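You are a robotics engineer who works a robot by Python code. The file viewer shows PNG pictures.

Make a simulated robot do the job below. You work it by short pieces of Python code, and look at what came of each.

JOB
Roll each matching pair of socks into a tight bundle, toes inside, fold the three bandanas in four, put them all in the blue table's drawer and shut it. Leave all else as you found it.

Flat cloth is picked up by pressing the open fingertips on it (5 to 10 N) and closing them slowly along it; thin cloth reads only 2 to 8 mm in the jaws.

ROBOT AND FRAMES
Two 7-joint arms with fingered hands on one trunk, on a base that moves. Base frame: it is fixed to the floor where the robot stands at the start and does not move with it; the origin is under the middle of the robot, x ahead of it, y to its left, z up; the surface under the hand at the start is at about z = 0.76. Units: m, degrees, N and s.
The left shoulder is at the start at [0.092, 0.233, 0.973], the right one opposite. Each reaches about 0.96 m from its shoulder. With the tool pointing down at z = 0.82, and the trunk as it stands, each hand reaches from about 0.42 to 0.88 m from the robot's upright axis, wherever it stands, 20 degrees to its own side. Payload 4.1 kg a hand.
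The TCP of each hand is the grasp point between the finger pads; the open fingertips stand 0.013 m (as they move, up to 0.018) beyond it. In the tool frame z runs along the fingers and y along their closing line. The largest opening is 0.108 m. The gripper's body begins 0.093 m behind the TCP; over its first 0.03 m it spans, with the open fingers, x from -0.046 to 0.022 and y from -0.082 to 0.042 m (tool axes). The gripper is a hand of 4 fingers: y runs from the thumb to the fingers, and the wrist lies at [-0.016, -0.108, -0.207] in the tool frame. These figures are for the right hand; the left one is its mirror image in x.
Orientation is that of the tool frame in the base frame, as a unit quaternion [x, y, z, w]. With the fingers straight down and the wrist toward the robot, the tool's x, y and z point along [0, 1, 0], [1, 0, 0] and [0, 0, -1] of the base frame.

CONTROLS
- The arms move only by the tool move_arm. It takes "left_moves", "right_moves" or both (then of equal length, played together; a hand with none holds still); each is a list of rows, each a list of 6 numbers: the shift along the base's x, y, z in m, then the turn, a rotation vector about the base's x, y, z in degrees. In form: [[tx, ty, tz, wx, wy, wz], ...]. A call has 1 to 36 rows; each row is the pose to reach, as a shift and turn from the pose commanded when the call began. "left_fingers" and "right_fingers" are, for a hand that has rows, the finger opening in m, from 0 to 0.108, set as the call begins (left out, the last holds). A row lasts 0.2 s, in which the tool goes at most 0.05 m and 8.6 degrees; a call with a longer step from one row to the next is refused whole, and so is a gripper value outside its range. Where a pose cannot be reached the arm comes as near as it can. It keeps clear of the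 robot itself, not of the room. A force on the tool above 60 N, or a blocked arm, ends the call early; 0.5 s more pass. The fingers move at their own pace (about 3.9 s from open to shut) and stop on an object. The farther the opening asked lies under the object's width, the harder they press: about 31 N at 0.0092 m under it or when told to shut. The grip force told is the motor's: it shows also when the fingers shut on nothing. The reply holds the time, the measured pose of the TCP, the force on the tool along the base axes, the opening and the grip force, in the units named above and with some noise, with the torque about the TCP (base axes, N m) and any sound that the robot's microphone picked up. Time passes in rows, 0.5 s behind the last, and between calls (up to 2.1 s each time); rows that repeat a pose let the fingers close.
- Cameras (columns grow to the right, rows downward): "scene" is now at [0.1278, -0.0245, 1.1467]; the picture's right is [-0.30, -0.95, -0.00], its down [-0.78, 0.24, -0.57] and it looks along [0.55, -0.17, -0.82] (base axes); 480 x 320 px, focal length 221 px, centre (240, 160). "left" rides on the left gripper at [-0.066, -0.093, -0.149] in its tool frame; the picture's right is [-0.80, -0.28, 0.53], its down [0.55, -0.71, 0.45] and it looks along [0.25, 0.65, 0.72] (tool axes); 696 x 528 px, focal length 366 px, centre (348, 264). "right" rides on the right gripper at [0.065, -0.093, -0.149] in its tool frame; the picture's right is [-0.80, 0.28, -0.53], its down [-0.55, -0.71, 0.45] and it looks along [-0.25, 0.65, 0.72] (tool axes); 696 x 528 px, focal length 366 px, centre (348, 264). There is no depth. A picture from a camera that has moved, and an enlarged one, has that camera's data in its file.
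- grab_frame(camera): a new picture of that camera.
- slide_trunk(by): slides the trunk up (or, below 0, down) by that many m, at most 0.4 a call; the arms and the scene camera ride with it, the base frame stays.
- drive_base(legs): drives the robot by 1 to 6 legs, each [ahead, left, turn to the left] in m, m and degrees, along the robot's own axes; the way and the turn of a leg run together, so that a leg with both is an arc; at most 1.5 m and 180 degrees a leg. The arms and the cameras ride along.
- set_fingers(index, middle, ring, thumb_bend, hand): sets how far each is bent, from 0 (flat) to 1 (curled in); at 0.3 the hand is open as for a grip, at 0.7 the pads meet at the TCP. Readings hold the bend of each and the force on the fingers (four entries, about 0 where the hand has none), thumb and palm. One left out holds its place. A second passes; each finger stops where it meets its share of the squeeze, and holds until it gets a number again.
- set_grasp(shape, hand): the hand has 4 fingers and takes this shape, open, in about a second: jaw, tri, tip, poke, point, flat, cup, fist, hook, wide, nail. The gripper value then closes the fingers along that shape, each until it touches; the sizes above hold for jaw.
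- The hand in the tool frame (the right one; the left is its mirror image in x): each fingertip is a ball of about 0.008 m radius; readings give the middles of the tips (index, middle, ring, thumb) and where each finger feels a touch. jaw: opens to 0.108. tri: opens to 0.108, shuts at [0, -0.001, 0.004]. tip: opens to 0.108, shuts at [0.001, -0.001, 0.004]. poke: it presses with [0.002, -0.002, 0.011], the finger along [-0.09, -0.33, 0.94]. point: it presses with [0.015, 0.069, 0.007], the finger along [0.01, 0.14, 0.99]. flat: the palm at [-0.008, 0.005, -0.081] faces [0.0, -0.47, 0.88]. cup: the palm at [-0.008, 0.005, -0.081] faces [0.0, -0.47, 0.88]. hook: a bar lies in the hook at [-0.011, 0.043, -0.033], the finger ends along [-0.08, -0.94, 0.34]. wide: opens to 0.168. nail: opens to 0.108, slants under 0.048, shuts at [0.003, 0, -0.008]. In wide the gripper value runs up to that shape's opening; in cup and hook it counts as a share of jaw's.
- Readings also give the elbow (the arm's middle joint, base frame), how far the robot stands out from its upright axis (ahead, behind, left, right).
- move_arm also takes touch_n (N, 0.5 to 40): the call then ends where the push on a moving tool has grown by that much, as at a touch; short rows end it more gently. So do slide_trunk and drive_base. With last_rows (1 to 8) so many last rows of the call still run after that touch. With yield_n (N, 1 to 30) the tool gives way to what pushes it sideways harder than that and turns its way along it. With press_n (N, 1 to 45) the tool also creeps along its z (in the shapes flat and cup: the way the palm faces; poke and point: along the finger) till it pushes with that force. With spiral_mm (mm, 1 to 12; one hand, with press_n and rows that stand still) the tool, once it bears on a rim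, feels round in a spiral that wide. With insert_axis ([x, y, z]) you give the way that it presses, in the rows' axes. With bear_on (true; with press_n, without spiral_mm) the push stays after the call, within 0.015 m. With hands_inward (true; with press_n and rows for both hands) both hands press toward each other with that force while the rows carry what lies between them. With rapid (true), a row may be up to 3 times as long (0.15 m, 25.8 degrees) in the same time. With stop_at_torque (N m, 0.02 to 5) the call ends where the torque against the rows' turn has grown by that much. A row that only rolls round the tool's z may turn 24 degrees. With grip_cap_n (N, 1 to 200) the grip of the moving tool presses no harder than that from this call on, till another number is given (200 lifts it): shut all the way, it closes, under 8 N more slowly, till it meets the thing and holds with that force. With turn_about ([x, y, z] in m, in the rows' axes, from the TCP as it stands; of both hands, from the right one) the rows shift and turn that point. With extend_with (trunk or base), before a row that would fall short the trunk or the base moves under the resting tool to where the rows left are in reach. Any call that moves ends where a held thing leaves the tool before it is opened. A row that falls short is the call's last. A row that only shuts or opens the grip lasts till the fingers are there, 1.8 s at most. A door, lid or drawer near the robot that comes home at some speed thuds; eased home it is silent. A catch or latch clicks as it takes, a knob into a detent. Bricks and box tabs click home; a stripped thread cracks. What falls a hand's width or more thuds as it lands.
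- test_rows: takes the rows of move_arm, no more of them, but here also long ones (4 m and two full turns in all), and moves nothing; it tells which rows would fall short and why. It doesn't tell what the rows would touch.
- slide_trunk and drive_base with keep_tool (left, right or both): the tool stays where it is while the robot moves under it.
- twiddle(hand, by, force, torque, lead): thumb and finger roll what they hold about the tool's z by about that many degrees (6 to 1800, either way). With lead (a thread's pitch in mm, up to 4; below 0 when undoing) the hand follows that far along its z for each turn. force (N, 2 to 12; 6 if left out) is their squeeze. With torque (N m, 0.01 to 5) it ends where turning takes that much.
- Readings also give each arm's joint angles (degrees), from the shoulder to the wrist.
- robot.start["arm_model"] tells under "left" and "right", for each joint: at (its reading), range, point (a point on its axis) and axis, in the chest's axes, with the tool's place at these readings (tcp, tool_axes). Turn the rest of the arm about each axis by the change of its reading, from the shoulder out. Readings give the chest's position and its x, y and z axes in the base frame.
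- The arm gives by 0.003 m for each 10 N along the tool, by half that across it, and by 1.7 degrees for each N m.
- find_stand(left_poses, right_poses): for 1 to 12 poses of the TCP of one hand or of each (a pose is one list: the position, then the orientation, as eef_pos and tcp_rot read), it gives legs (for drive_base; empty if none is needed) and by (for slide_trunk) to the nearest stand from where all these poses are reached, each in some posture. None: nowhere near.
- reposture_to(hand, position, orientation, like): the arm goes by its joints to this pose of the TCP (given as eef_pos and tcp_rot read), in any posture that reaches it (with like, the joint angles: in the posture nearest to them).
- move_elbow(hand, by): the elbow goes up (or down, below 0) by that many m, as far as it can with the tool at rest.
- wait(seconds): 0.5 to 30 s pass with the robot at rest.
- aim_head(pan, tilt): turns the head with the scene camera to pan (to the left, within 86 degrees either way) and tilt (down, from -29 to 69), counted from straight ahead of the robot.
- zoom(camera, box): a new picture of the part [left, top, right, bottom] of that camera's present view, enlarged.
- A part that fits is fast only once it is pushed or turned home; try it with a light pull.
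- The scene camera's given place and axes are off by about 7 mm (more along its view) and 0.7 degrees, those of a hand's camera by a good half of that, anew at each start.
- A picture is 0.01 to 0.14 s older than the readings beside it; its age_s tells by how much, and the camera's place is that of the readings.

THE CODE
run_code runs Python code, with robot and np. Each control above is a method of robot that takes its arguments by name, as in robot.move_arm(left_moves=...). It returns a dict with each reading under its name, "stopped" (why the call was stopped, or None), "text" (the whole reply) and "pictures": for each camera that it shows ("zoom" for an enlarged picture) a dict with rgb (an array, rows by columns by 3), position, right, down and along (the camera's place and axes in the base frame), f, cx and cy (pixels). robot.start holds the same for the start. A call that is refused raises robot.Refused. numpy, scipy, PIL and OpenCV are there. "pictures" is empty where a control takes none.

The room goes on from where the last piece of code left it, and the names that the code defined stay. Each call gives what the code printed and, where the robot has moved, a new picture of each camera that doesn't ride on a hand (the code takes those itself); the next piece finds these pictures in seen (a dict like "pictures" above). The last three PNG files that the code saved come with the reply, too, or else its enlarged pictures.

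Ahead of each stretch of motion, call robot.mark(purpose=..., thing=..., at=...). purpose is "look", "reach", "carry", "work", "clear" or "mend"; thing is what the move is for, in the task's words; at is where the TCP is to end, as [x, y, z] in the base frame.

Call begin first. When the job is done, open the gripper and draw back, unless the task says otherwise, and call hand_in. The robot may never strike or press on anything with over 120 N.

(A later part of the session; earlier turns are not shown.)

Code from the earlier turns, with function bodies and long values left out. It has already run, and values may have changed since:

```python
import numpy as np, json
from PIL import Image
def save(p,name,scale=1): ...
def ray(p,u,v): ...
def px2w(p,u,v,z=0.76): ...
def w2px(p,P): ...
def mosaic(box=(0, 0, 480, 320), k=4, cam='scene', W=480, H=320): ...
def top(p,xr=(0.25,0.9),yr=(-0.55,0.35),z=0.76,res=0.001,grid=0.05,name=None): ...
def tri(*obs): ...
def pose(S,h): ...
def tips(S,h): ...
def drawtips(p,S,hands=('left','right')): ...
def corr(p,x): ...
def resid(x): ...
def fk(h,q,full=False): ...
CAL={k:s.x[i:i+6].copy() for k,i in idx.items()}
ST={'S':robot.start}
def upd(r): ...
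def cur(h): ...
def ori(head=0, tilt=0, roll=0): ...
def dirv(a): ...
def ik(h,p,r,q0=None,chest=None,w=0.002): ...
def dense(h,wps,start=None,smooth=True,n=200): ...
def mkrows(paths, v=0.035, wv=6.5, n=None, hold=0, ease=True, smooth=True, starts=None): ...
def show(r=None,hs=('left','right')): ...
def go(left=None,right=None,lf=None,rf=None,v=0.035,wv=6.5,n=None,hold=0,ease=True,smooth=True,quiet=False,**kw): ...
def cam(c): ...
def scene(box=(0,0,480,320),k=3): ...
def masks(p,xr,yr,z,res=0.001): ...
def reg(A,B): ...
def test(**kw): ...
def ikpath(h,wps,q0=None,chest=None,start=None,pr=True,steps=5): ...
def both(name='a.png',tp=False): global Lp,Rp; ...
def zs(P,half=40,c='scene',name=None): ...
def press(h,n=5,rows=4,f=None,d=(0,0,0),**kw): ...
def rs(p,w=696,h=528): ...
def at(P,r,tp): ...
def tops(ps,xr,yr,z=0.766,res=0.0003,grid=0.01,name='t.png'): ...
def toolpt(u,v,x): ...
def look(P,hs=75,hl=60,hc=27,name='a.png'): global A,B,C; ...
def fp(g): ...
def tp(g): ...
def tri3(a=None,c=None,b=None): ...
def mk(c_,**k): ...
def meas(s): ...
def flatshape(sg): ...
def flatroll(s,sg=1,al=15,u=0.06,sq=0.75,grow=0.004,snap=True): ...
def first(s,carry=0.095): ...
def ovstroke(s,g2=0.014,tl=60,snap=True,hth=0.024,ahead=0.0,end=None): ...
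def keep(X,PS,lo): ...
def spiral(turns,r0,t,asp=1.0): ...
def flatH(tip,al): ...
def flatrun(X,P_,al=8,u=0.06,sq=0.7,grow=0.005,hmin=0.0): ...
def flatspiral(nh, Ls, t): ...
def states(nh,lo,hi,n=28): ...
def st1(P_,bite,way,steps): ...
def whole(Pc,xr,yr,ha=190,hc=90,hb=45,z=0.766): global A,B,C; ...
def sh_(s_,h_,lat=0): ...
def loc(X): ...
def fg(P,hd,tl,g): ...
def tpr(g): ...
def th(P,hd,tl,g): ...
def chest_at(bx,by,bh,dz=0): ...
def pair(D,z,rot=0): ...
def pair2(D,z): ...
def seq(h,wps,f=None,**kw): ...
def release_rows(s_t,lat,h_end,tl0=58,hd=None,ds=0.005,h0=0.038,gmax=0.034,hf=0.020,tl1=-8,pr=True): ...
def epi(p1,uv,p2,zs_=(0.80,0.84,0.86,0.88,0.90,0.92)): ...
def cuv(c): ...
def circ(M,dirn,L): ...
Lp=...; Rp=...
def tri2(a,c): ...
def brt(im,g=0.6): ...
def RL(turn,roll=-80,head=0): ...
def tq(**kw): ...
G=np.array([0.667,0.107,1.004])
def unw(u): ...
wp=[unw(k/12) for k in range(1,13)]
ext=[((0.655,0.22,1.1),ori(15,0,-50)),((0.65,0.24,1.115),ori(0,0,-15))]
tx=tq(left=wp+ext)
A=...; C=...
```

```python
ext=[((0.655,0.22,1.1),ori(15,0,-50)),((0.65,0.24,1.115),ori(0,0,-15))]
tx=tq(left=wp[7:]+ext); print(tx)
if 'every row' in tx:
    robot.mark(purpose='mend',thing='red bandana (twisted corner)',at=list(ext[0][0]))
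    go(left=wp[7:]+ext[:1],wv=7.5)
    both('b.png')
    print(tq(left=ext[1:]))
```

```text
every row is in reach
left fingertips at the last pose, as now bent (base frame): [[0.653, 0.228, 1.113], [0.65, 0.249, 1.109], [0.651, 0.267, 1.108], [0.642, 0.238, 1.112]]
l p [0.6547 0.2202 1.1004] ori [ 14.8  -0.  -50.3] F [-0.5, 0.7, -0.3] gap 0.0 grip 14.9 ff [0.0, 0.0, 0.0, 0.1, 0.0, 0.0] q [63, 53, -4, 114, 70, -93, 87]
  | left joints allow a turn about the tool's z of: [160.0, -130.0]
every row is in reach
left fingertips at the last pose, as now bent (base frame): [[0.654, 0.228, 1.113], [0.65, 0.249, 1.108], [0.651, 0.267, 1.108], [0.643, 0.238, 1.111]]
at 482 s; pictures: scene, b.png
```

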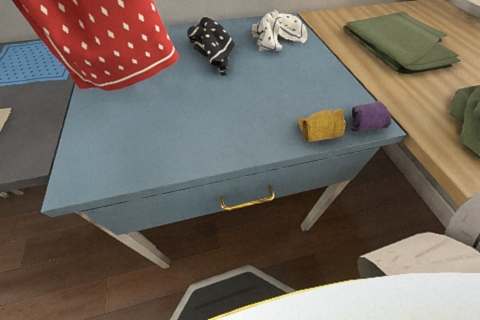

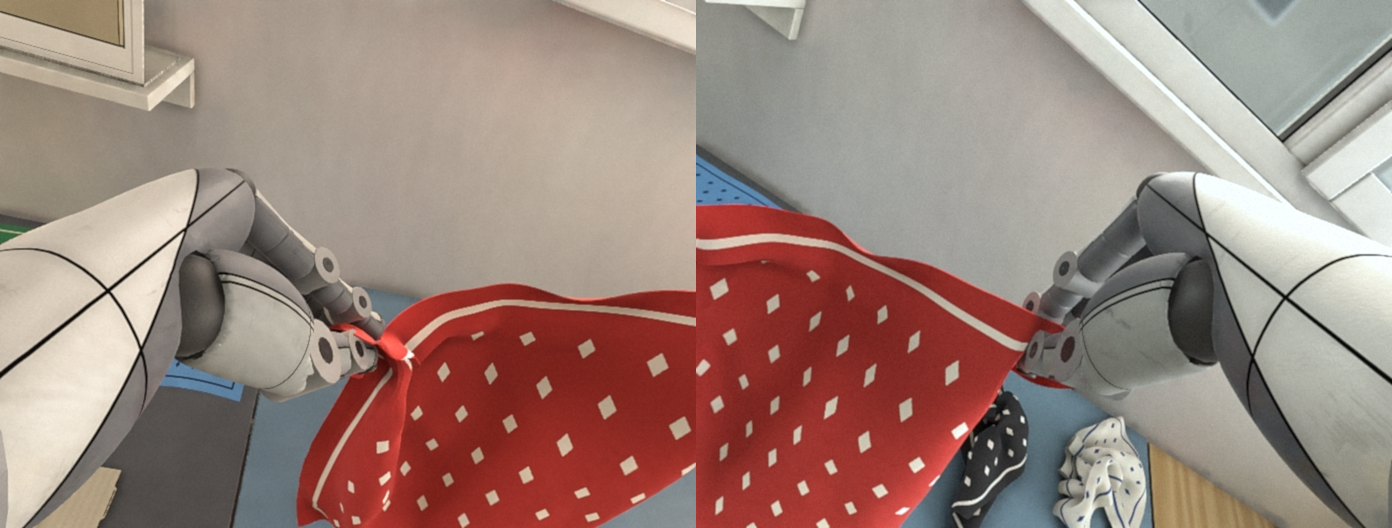

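```python
def HH(x,z,tl,yc=0.07,w=0.272,rl=8):
    return (np.array([x,yc+w/2,z]),ori(0,tl,-rl)),(np.array([x,yc-w/2,z]),ori(0,tl,rl))
def two(lst,**k):
    a=[HH(*e,**k) for e in lst]; return dict(left=[e[0] for e in a],right=[e[1] for e in a])
path=[(0.55,1.12,-20),(0.45,1.095,-25),(0.49,1.04,-15),(0.56,0.975,-5),(0.63,0.90,0),(0.56,0.86,-15),(0.50,0.81,-30),(0.47,0.785,-35)]
d_=two(path); print(tq(**d_))
ikpath('left',d_['left'],steps=2); ikpath('right',d_['right'],steps=2)
```

```text
left hand would fall short: row 2, 3, 7, 8 (row 2: joint 4, 6 at its end (1 is at the shoulder); short by 0.035 m and 2.0 degrees; the last pose is in reach with the trunk moved by 0.1 m; with extend_with the robot looks for a place from which the rows are in reach)
right hand would fall short: row 8 (row 8: joint 4 at its end (1 is at the shoulder); short by 0.038 m and 5.0 degrees; the last pose is in reach with the trunk moved by 0.05 m; with extend_with the robot looks for a place from which the rows are in reach)
left fingertips at the last pose, as now bent (base frame): [[0.475, 0.194, 0.784], [0.473, 0.215, 0.78], [0.473, 0.234, 0.782], [0.466, 0.204, 0.778]]
right fingertips at the last pose, as now bent (base frame): [[0.473, -0.055, 0.785], [0.476, -0.075, 0.781], [0.471, -0.093, 0.782], [0.466, -0.065, 0.778]]
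l [0.55  0.206 1.12 ] [  0. -20.  -8.] [  79   61  -18  131   69 -110   72] err 0.000 0.0 elb [0.38 0.49 1.03]
l [0.45  0.206 1.095] [  0. -25.  -8.] [  81   67  -11  142   83 -113   81] err 0.030 4.2 elb [0.34 0.52 1.05]
l [0.49  0.206 1.04 ] [  0. -15.  -8.] [  71   63  -13  142   78 -113   80] err 0.013 1.7 elb [0.36 0.51 1.  ]
l [0.56  0.206 0.975] [-0. -5. -8.] [  64   59  -21  134   70 -108   74] err 0.000 0.0 elb [0.37 0.5  0.95]
l [0.63  0.206 0.9  ] [ 0.  0. -8.] [  60   54  -29  123   61 -100   66] err 0.000 0.0 elb [0.37 0.49 0.9 ]
l [0.56  0.206 0.86 ] [  0. -15.  -8.] [  40   35  -15  142   31 -113   53] err 0.006 0.4 elb [0.34 0.42 0.74]
l [0.5   0.206 0.81 ] [  0. -30.  -8.] [  31  -21    5  142  -18 -104  -11] err 0.051 5.4 elb [0.27 0.09 0.66]
l [0.47  0.206 0.785] [ -0. -35.  -8.] [  94   78 -145  142  -42  -73  145] err 0.053 6.7 elb [0.29 0.55 1.06]
r [ 0.55  -0.066  1.12 ] [ -0. -20.   8.] [ 141   67  -96  107  -91   66 -104] err 0.000 0.0 elb [ 0.26 -0.42  1.28]
r [ 0.45  -0.066  1.095] [ -0. -25.   8.] [149  70 -94 126 -94  72 -87] err 0.000 0.0 elb [ 0.21 -0.43  1.29]
r [ 0.49  -0.066  1.04 ] [ -0. -15.   8.] [140  68 -97 121 -93  67 -91] err 0.000 0.0 elb [ 0.26 -0.43  1.27]
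r [ 0.56  -0.066  0.975] [ 0. -5.  8.] [ 129   63 -100  110  -91   61 -100] err 0.000 0.0 elb [ 0.32 -0.41  1.24]
r [ 0.63  -0.066  0.9  ] [0. 0. 8.] [ 119   56 -103   99  -91   54 -107] err 0.000 0.0 elb [ 0.37 -0.39  1.19]
r [ 0.56  -0.066  0.86 ] [ -0. -15.   8.] [ 118   58 -100  125 -123   64  -71] err 0.000 0.0 elb [ 0.37 -0.4   1.19]
r [ 0.5   -0.066  0.81 ] [ -0. -30.   8.] [ 146   12 -135  142 -146   73    3] err 0.007 0.8 elb [ 0.31 -0.08  1.27]
r [ 0.47  -0.066  0.785] [  0. -35.   8.] [ 153  -21 -139  142 -140   76   34] err 0.015 1.7 elb [0.23 0.09 1.16]
at 482 s; pictures: scene
```

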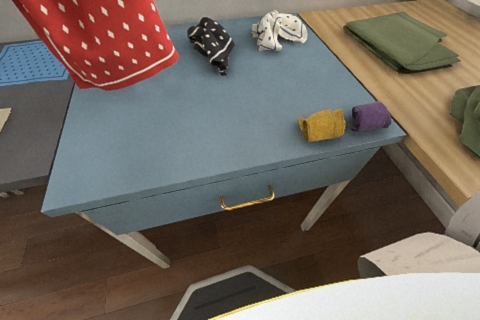

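```python
for xb in (0.52,0.55):
    path=[(xb+0.04,1.115,-20),(xb,1.085,-20),(xb+0.03,1.04,-15),(xb+0.10,0.975,-5),(xb+0.175,0.90,0),(xb+0.10,0.86,-15),(xb+0.05,0.81,-30),(xb+0.02,0.785,-35)]
    d_=two(path,yc=0.085); print(xb,tq(**d_))
```

```text
0.52 every row is in reach
left fingertips at the last pose, as now bent (base frame): [[0.545, 0.209, 0.784], [0.543, 0.23, 0.78], [0.543, 0.249, 0.782], [0.536, 0.219, 0.778]]
right fingertips at the last pose, as now bent (base frame): [[0.543, -0.04, 0.785], [0.546, -0.06, 0.781], [0.541, -0.078, 0.782], [0.536, -0.05, 0.778]]
0.55 every row is in reach
left fingertips at the last pose, as now bent (base frame): [[0.575, 0.209, 0.784], [0.573, 0.23, 0.78], [0.573, 0.249, 0.782], [0.566, 0.219, 0.778]]
right fingertips at the last pose, as now bent (base frame): [[0.573, -0.04, 0.785], [0.576, -0.06, 0.781], [0.571, -0.078, 0.782], [0.566, -0.05, 0.778]]
at 482 s; pictures: scene
```

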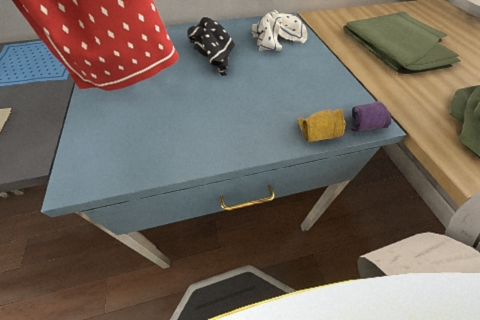

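```python
d_=two([(0.52,1.10,-15)],yc=0.085,w=0.268)
tx=tq(**d_); print(tx[:200])
if 'every row' in tx:
    robot.mark(purpose='work',thing='red bandana',at=list(d_['right'][0][0]))
    go(**d_,v=0.02,wv=5,hold=2)
    both('b.png'); S_=cam('scene'); save(S_,'s.png',3)
```

```text
every row is in reach
left fingertips at the last pose, as now bent (base frame): [[0.525, 0.207, 1.097], [0.521, 0.228, 1.095], [0.522, 0.247, 1.096], [0.514, 0.217, 1.094]]
right fingertips at the l
l p [0.5198 0.2186 1.0996] ori [ -0. -15.  -8.] F [1.0, 0.2, 0.0] gap 0.0 grip 15.1 ff [0.1, 0.0, 0.1, 0.1, 0.0, 0.0] q [82, 75, -25, 135, 82, -100, 77]
r p [ 0.5191 -0.0495  1.0995] ori [  0.  -14.8   7.8] F [-1.0, 1.3, 1.0] gap 0.0 grip 15.0 ff [0.1, 0.0, 0.0, 0.0, 0.0, 0.1] q [142, 64, -95, 109, -87, 69, -101]
  | left joints allow a turn about the tool's z of: [230.0, -140.0] | right joints allow a turn about the tool's z of: [310.0, -50.0]
at 486 s; pictures: scene, b.png, s.png
```

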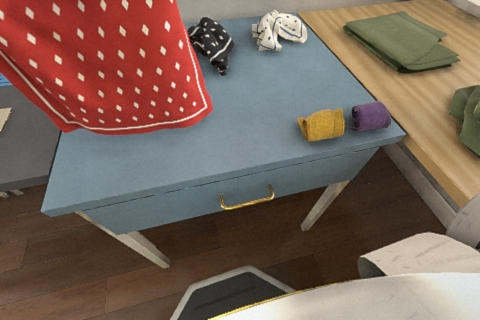

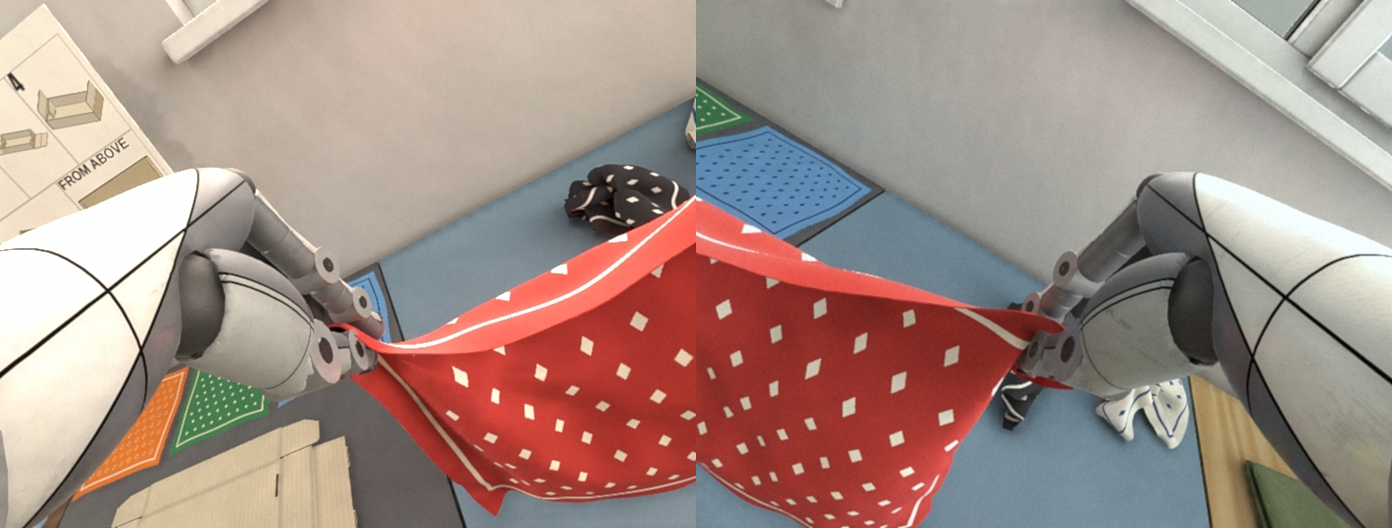

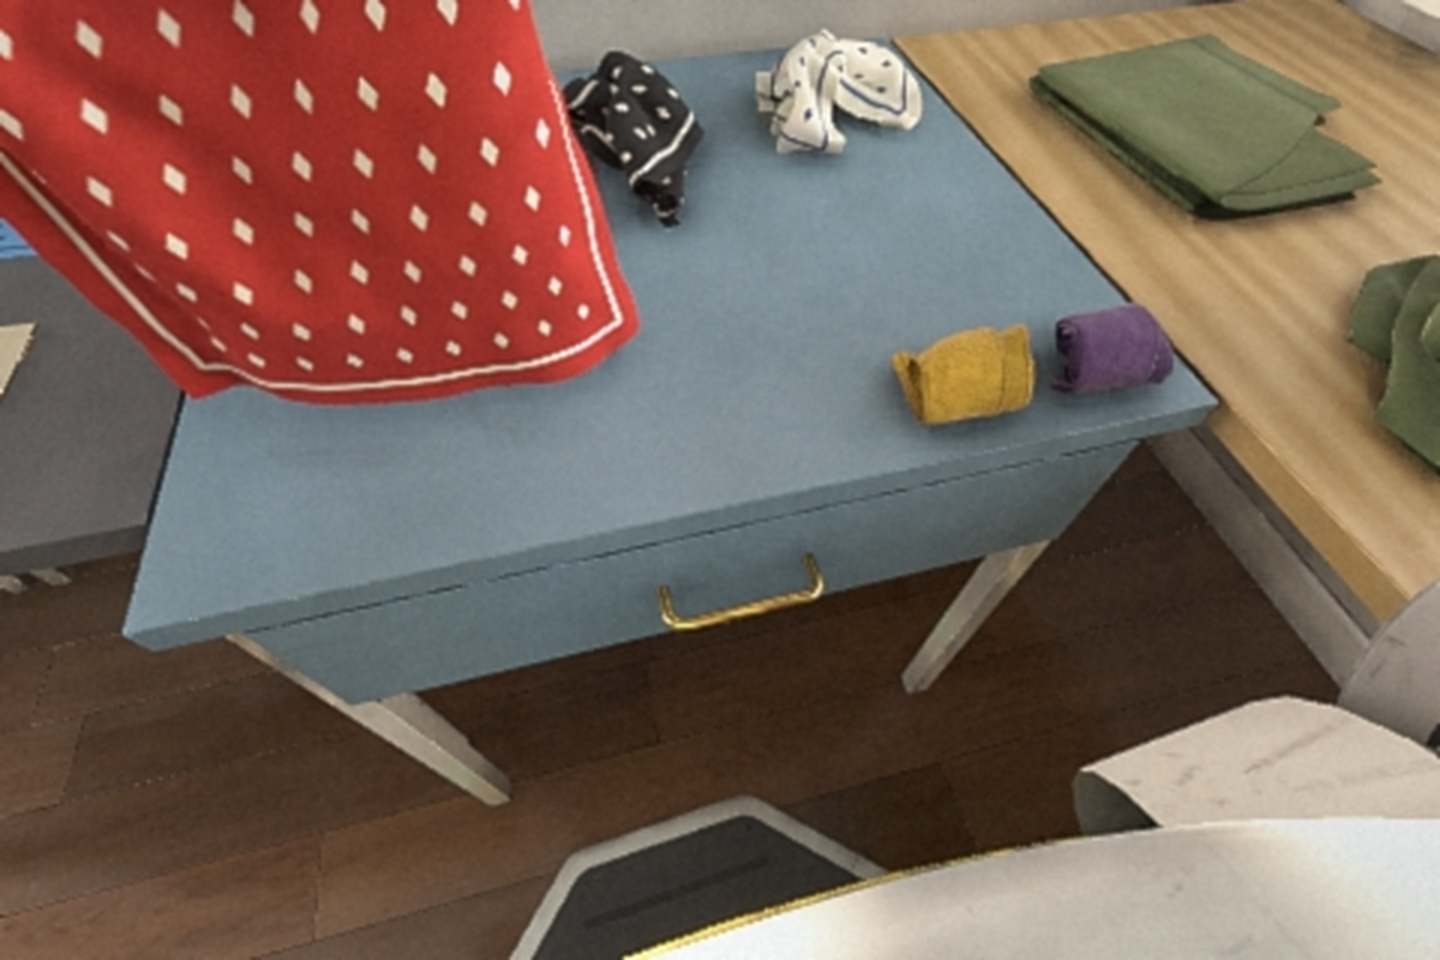

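```python
d_=two([(0.515,1.075,-8)],yc=0.085,w=0.282,rl=3)
tx=tq(**d_); print(tx[:200])
if 'every row' in tx:
    go(**d_,v=0.008,wv=3,hold=2)
    both('b.png'); S_=cam('scene'); save(S_,'s.png',3)
```

```text
every row is in reach
left fingertips at the last pose, as now bent (base frame): [[0.52, 0.215, 1.071], [0.516, 0.236, 1.071], [0.516, 0.254, 1.074], [0.509, 0.225, 1.07]]
right fingertips at the las
l p [0.5147 0.2261 1.0753] ori [-0.1 -8.  -2.9] F [-0.4, 1.6, 1.4] gap 0.0 grip 15.0 ff [0.1, 0.1, 0.0, 0.1, 0.0, 0.0] q [88, 77, -33, 134, 88, -101, 76]
r p [ 0.5152 -0.0563  1.0755] ori [ 0.1 -8.1  3.2] F [-1.1, 2.7, -0.3] gap 0.0 grip 15.2 ff [0.0, 0.0, 0.1, 0.1, 0.0, 0.0] q [140, 62, -96, 107, -82, 72, -106]
  | left joints allow a turn about the tool's z of: [220.0, -140.0] | right joints allow a turn about the tool's z of: [320.0, -50.0]
at 488 s; pictures: scene, b.png, s.png
```

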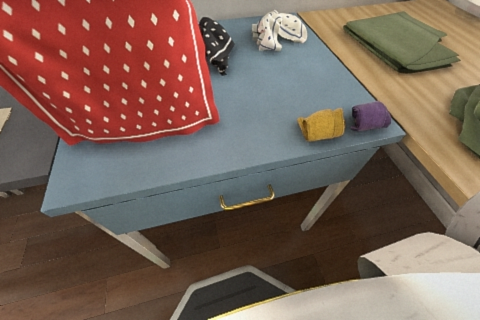

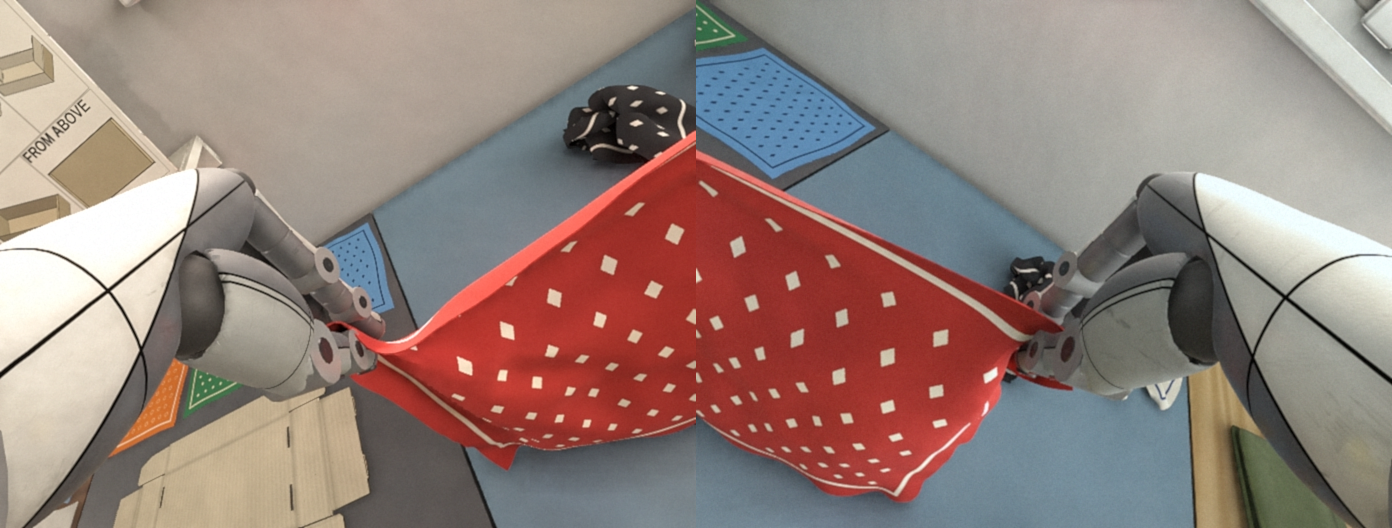

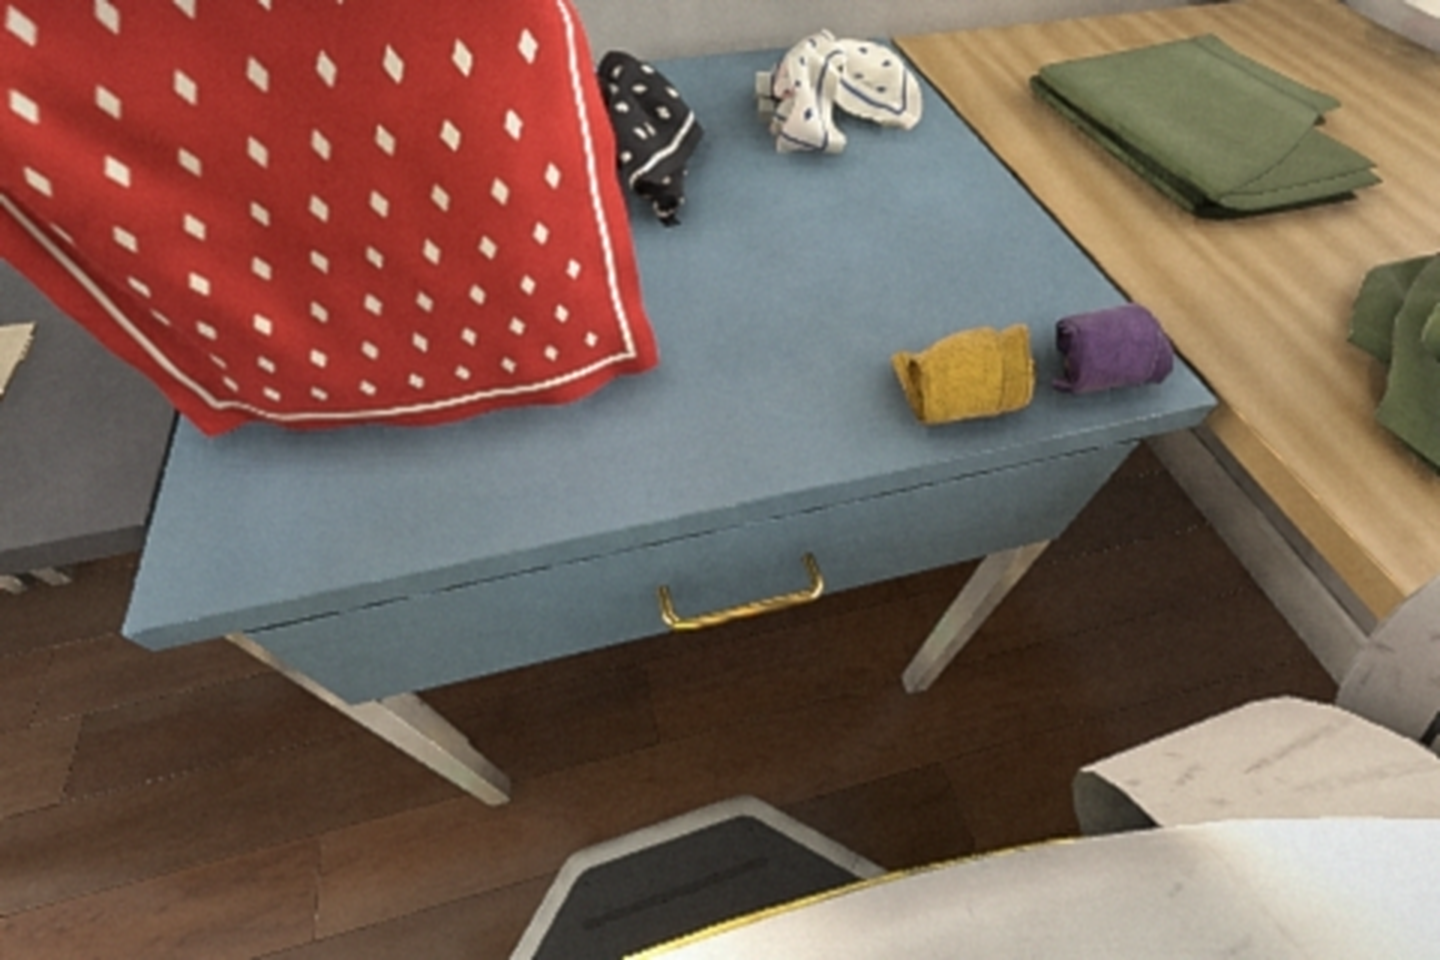

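```python
print(tri((S_,212/3,435/3),(Lp,508,469)), tri((S_,659/3,368/3),(Rp,906-696,503)), tri((S_,633/3,355/3),(Rp,897-696,494)))
print(px2w(S_,400/3,428/3,0.775),px2w(S_,400/3,428/3,0.762))
```

```text
(array([0.5119, 0.2253, 0.7751]), [0.0021, 0.0021]) (array([ 0.4983, -0.0886,  0.7619]), [0.002, 0.002]) (array([ 0.4976, -0.0711,  0.7824]), [0.0004, 0.0004])
[0.4805 0.1016 0.775 ] [0.4928 0.1061 0.762 ]
at 488 s; pictures: none, as the robot has not moved
```

```python
d_=two([(0.555,1.055,-5),(0.62,0.995,0),(0.70,0.915,0)],yc=0.082,w=0.281,rl=3)
tx=tq(**d_); print(tx[:200])
if 'every row' in tx:
    robot.mark(purpose='work',thing='red bandana',at=list(d_['right'][-1][0]))
    go(**d_,v=0.02,wv=3)
    both('b.png'); S_=cam('scene'); save(S_,'s.png',3)
```

```text
every row is in reach
left fingertips at the last pose, as now bent (base frame): [[0.704, 0.212, 0.91], [0.7, 0.233, 0.91], [0.701, 0.251, 0.913], [0.693, 0.222, 0.911]]
right fingertips at the last 
l p [0.7005 0.2227 0.9153] ori [ 0.  -0.2 -3. ] F [0.0, 2.1, 0.7] gap 0.0 grip 14.9 ff [0.1, 0.1, 0.0, 0.0, 0.0, 0.0] q [75, 61, -49, 109, 65, -87, 62]
r p [ 0.7002 -0.0588  0.9149] ori [-0.2 -0.2  2.9] F [-2.1, 2.6, -0.9] gap 0.0 grip 14.8 ff [0.0, 0.0, 0.0, 0.0, 0.0, 0.1] q [118, 49, -102, 82, -87, 58, -119]
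  | left joints allow a turn about the tool's z of: [130.0, -140.0] | right joints allow a turn about the tool's z of: [110.0, -30.0]
at 493 s; pictures: scene, b.png, s.png
```

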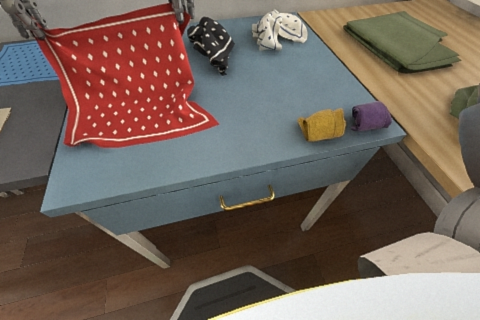

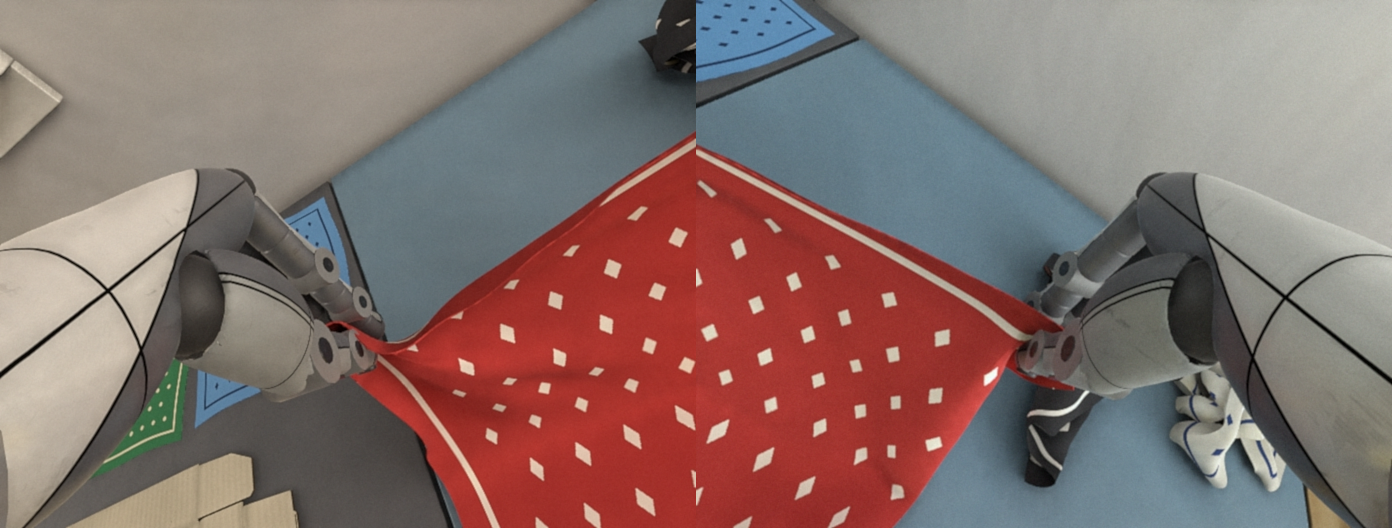

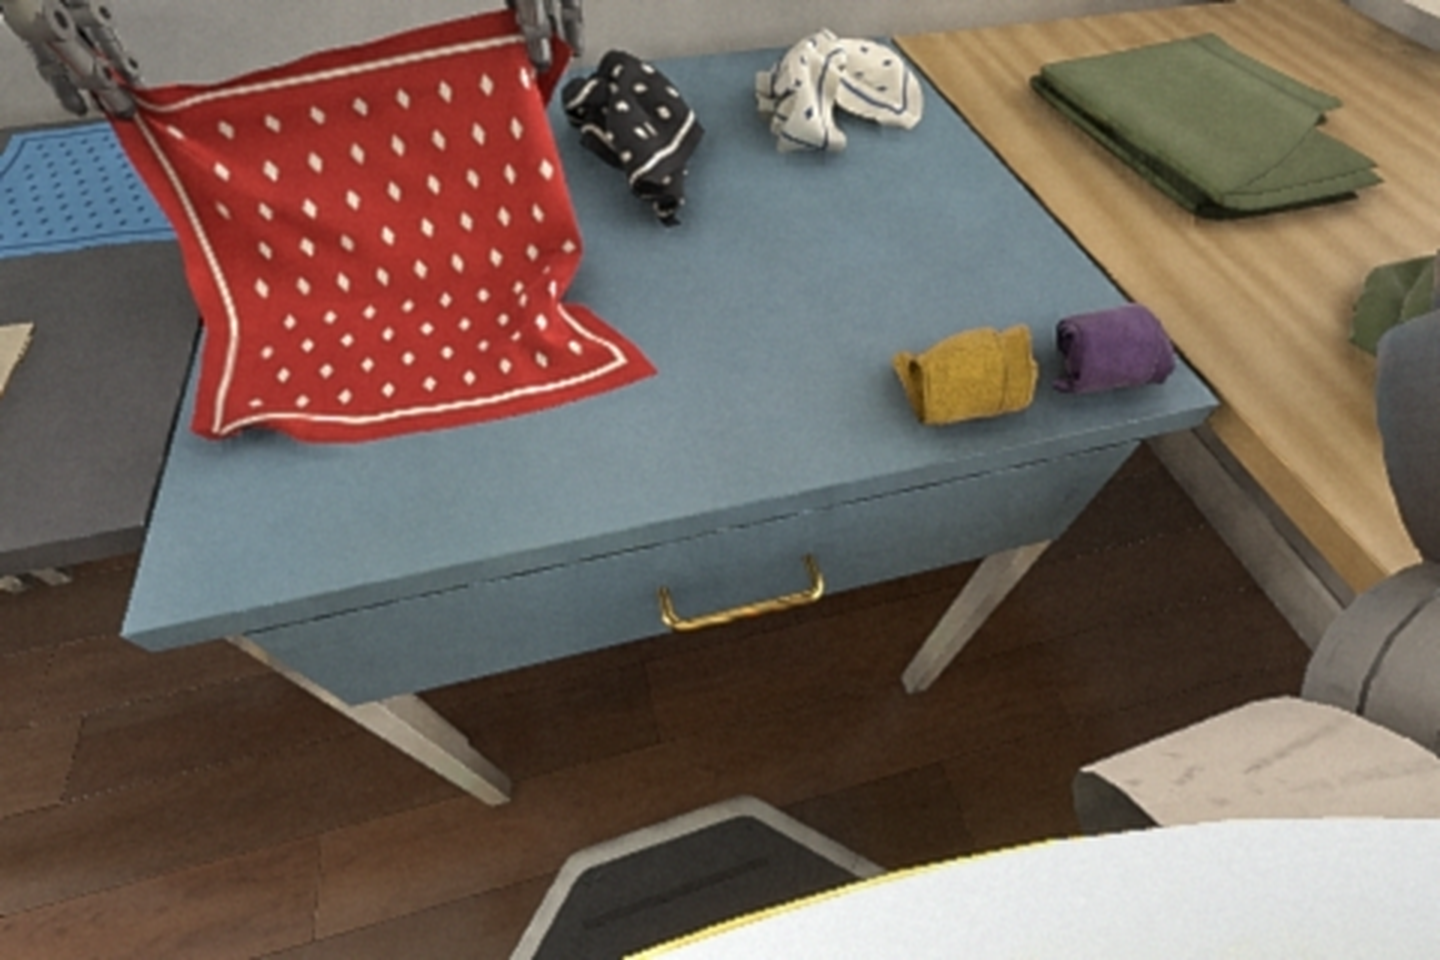

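```python
d_=two([(0.775,0.885,5)],yc=0.088,w=0.281,rl=3)
tx=tq(**d_); print(tx[:200])
if 'every row' in tx:
    go(**d_,v=0.012,wv=3)
    S_=cam('scene'); 
    q=corr(robot.zoom(camera='scene',box=[20,0,260,160])['pictures']['zoom'],CAL['scene']); save(q,'s.png',3)
```

```text
every row is in reach
left fingertips at the last pose, as now bent (base frame): [[0.779, 0.217, 0.88], [0.775, 0.238, 0.88], [0.776, 0.257, 0.883], [0.768, 0.227, 0.881]]
right fingertips at the las
l p [0.775  0.2289 0.8842] ori [ 0.2  5.  -2.7] F [-1.1, 0.9, 0.0] gap 0.0 grip 15.3 ff [0.0, 0.0, 0.0, 0.1, 0.2, 0.0] q [78, 53, -53, 88, 67, -84, 51]
r p [ 0.7746 -0.0523  0.8851] ori [-0.   5.3  2.8] F [-0.7, 2.0, 0.1] gap 0.0 grip 15.1 ff [0.1, 0.1, 0.0, 0.0, 0.1, 0.1] q [109, 39, -99, 59, -79, 61, -136]
  | left joints allow a turn about the tool's z of: [80.0, -100.0] | right joints allow a turn about the tool's z of: [70.0, -20.0]
at 495 s; pictures: scene, s.png
```

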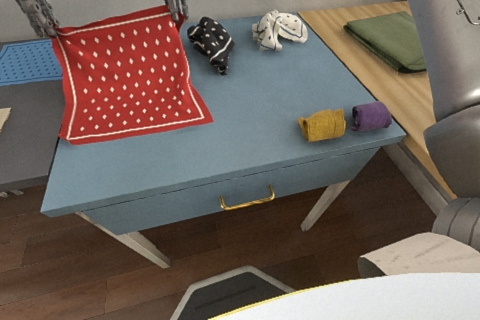

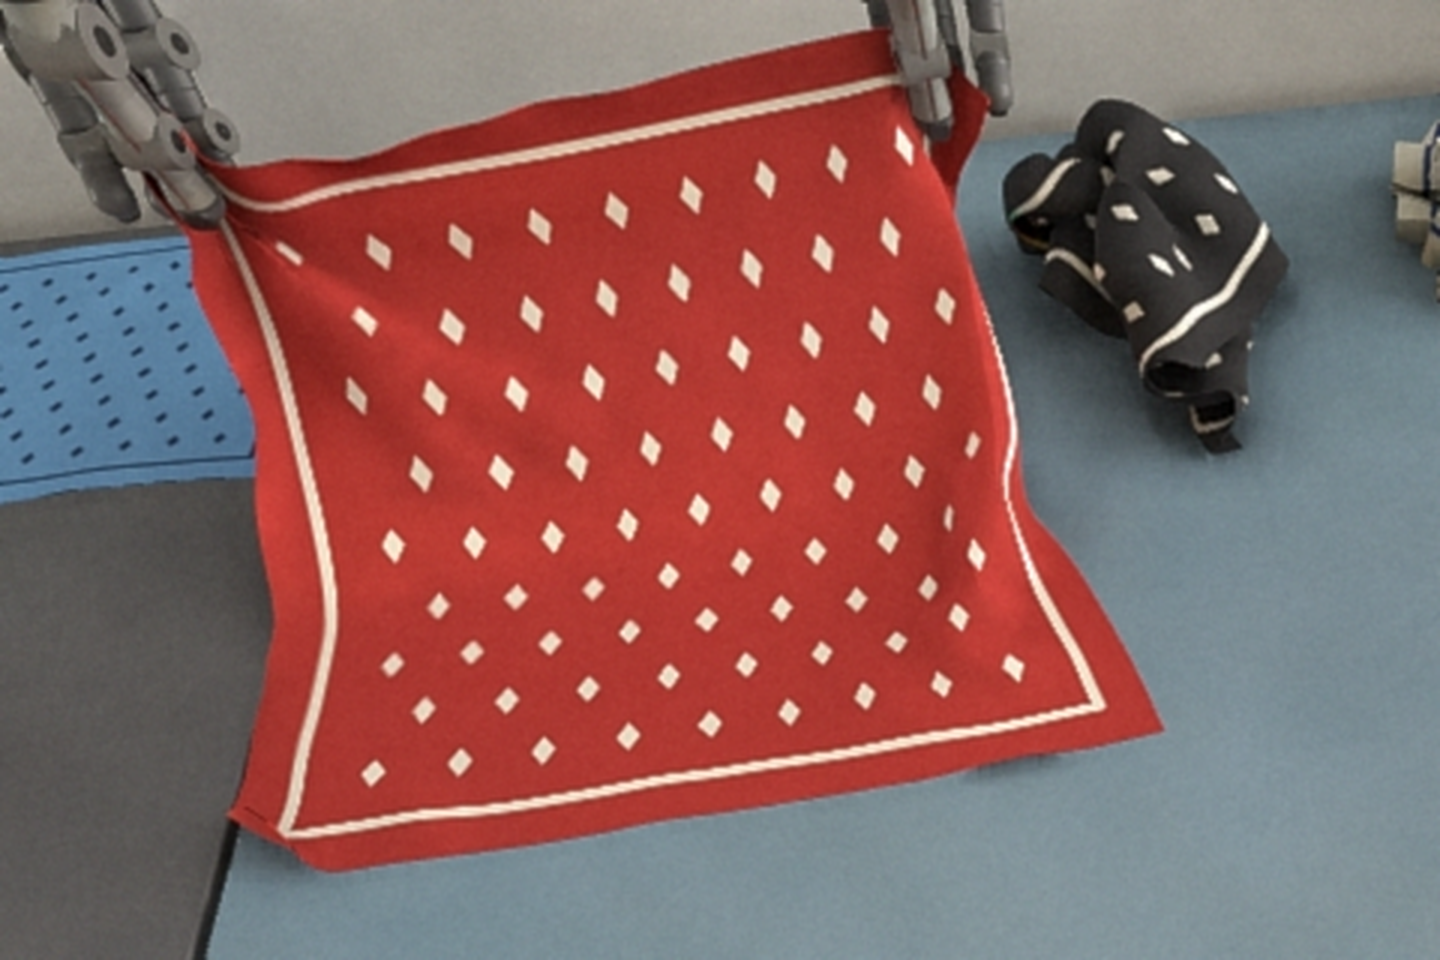

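```python
d_=two([(0.818,0.878,0)],yc=0.078,w=0.281,rl=3)
tx=tq(**d_); print(tx[:200])
if 'every row' in tx:
    go(**d_,v=0.012,wv=3)
    q=corr(robot.zoom(camera='scene',box=[20,0,260,160])['pictures']['zoom'],CAL['scene']); save(q,'s.png',3)
```

```text
every row is in reach
left fingertips at the last pose, as now bent (base frame): [[0.822, 0.207, 0.874], [0.818, 0.227, 0.874], [0.819, 0.246, 0.877], [0.811, 0.217, 0.874]]
right fingertips at the l
l p [0.8184 0.2181 0.8781] ori [ 0.2  0.2 -2.9] F [-1.0, 0.5, 1.2] gap 0.0 grip 14.9 ff [0.0, 0.0, 0.1, 0.0, 0.0, 0.1] q [79, 48, -54, 82, 61, -78, 49]
r p [ 0.8184 -0.0618  0.8775] ori [ 0.1 -0.1  3.2] F [-1.5, 3.5, 0.4] gap 0.0 grip 14.6 ff [0.0, 0.0, 0.0, 0.0, 0.1, 0.1] q [107, 37, -99, 53, -82, 55, -139]
  | left joints allow a turn about the tool's z of: [70.0, -80.0] | right joints allow a turn about the tool's z of: [60.0, -20.0]
at 497 s; pictures: scene, s.png
```

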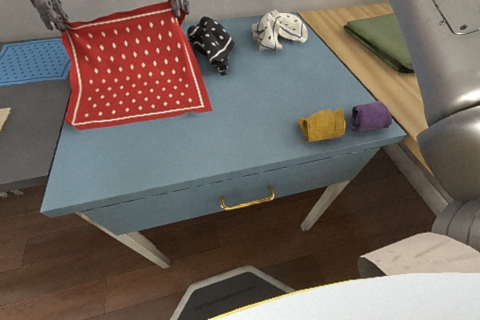

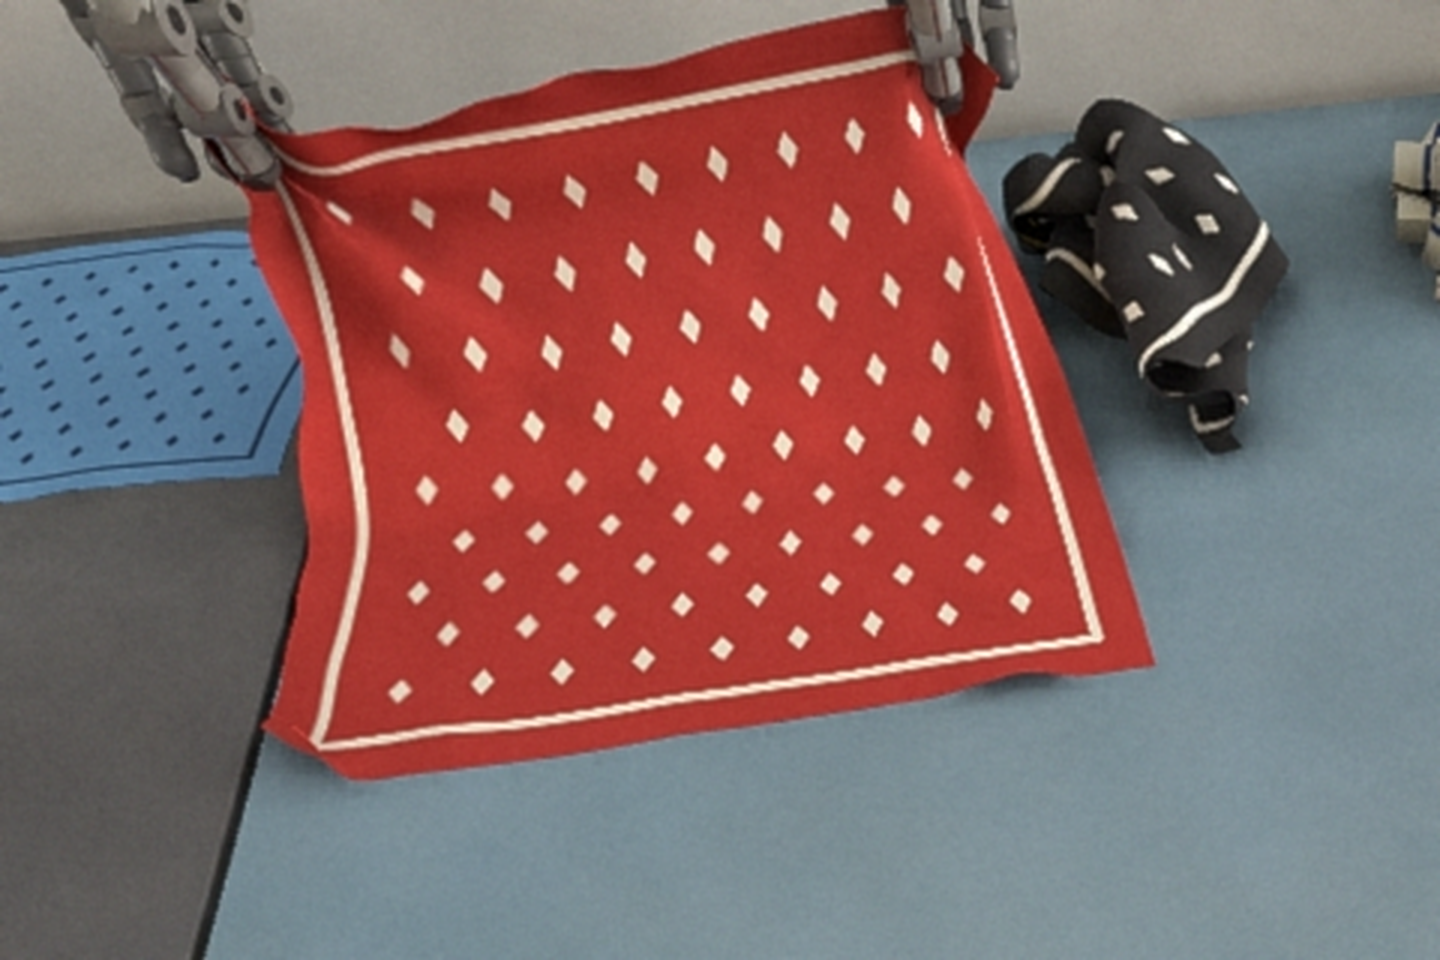

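```python
for uv in [(318,745),(265,728),(355,778),(1100,638),(1155,663),(720,728),(1110,520),(300,620)]:
    print(uv,px2w(q,uv[0]/3,uv[1]/3,0.763))
print(tips(ST['S'],'left'),tips(ST['S'],'right'))
both('b.png')
```

```text
(318, 745) [0.5884 0.2365 0.763 ]
(265, 728) [0.6038 0.257  0.763 ]
(355, 778) [0.5662 0.2212 0.763 ]
(1100, 638) [ 0.5642 -0.0649  0.763 ]
(1155, 663) [ 0.5433 -0.0835  0.763 ]
(720, 728) [0.5549 0.0882 0.763 ]
(1110, 520) [ 0.6388 -0.0847  0.763 ]
(300, 620) [0.6668 0.2516 0.763 ]
[[0.8221 0.2064 0.8748]
 [0.8188 0.2273 0.874 ]
 [0.8189 0.2459 0.8769]
 [0.811  0.2172 0.8744]] [[ 0.821  -0.0501  0.8735]
 [ 0.8219 -0.0707  0.8703]
 [ 0.8189 -0.0882  0.8763]
 [ 0.8122 -0.061   0.8738]]
at 497 s; pictures: b.png
```

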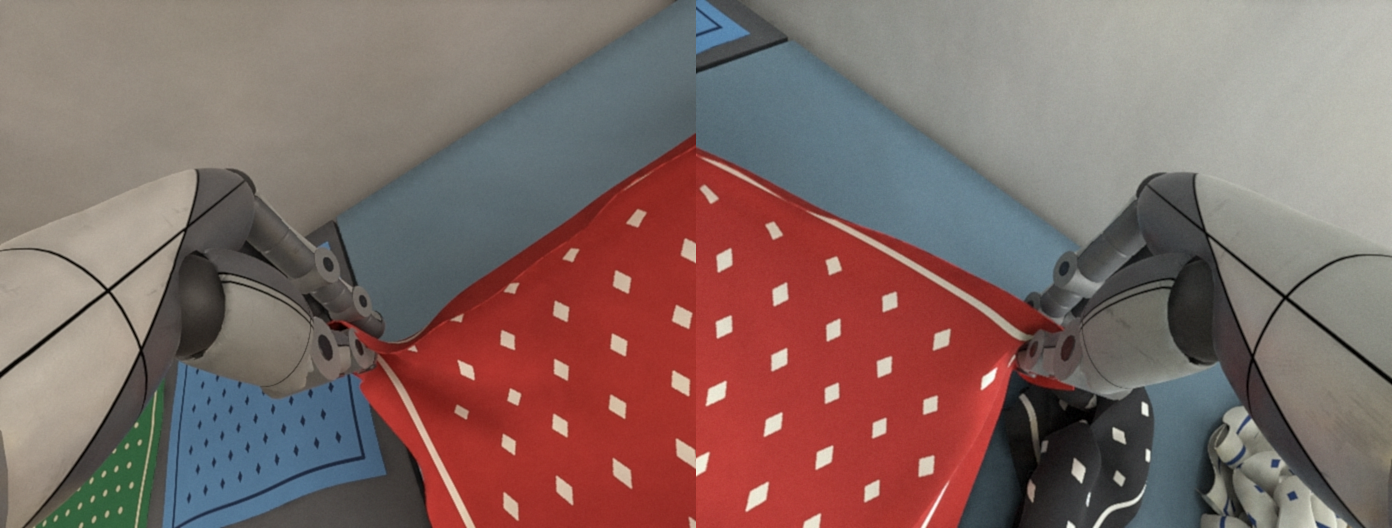

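```python
def HH(x,z,tl,yaw=0,yc=0.07,w=0.272,rl=8):
    n=dirv(yaw+90); c=np.array([x,yc,z])
    return (c+n*w/2,ori(yaw,tl,-rl)),(c-n*w/2,ori(yaw,tl,rl))
print(dirv(90))
path=[(0.745,0.90,-5,-2),(0.68,0.88,-15,-3),(0.625,0.835,-28,-3.7),(0.585,0.797,-35,-3.7)]
d_=two(path,yc=0.085,w=0.28,rl=3)
tx=tq(**d_); print(tx[:200])
if 'every row' in tx:
    robot.mark(purpose='work',thing='red bandana (first fold)',at=list(d_['right'][-1][0]))
    go(**d_,v=0.02,wv=4)
    q=corr(robot.zoom(camera='scene',box=[20,0,260,160])['pictures']['zoom'],CAL['scene']); save(q,'s.png',3); both('b.png')
```

```text
[0. 1. 0.]
every row is in reach
left fingertips at the last pose, as now bent (base frame): [[0.599, 0.213, 0.796], [0.597, 0.233, 0.794], [0.597, 0.253, 0.797], [0.59, 0.224, 0.79]]
right fingertips at the las
l p [0.593  0.2252 0.7976] ori [ -3.9 -35.1  -3.1] F [0.3, -2.1, 0.4] gap 0.0 grip 14.8 ff [0.0, 0.0, 0.0, 0.0, 0.0, 0.0] q [34, 68, -50, 140, -3, -69, 83]
r p [ 0.575  -0.0549  0.7977] ori [ -3.5 -35.    3.2] F [-0.8, 1.9, 0.3] gap 0.0 grip 14.8 ff [0.0, 0.0, 0.0, 0.1, 0.1, 0.0] q [117, 35, -111, 131, -147, 92, -42]
  | left joints allow a turn about the tool's z of: [70.0, -50.0] | right joints allow a turn about the tool's z of: [320.0, -30.0]
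at 502 s; pictures: scene, s.png, b.png
```

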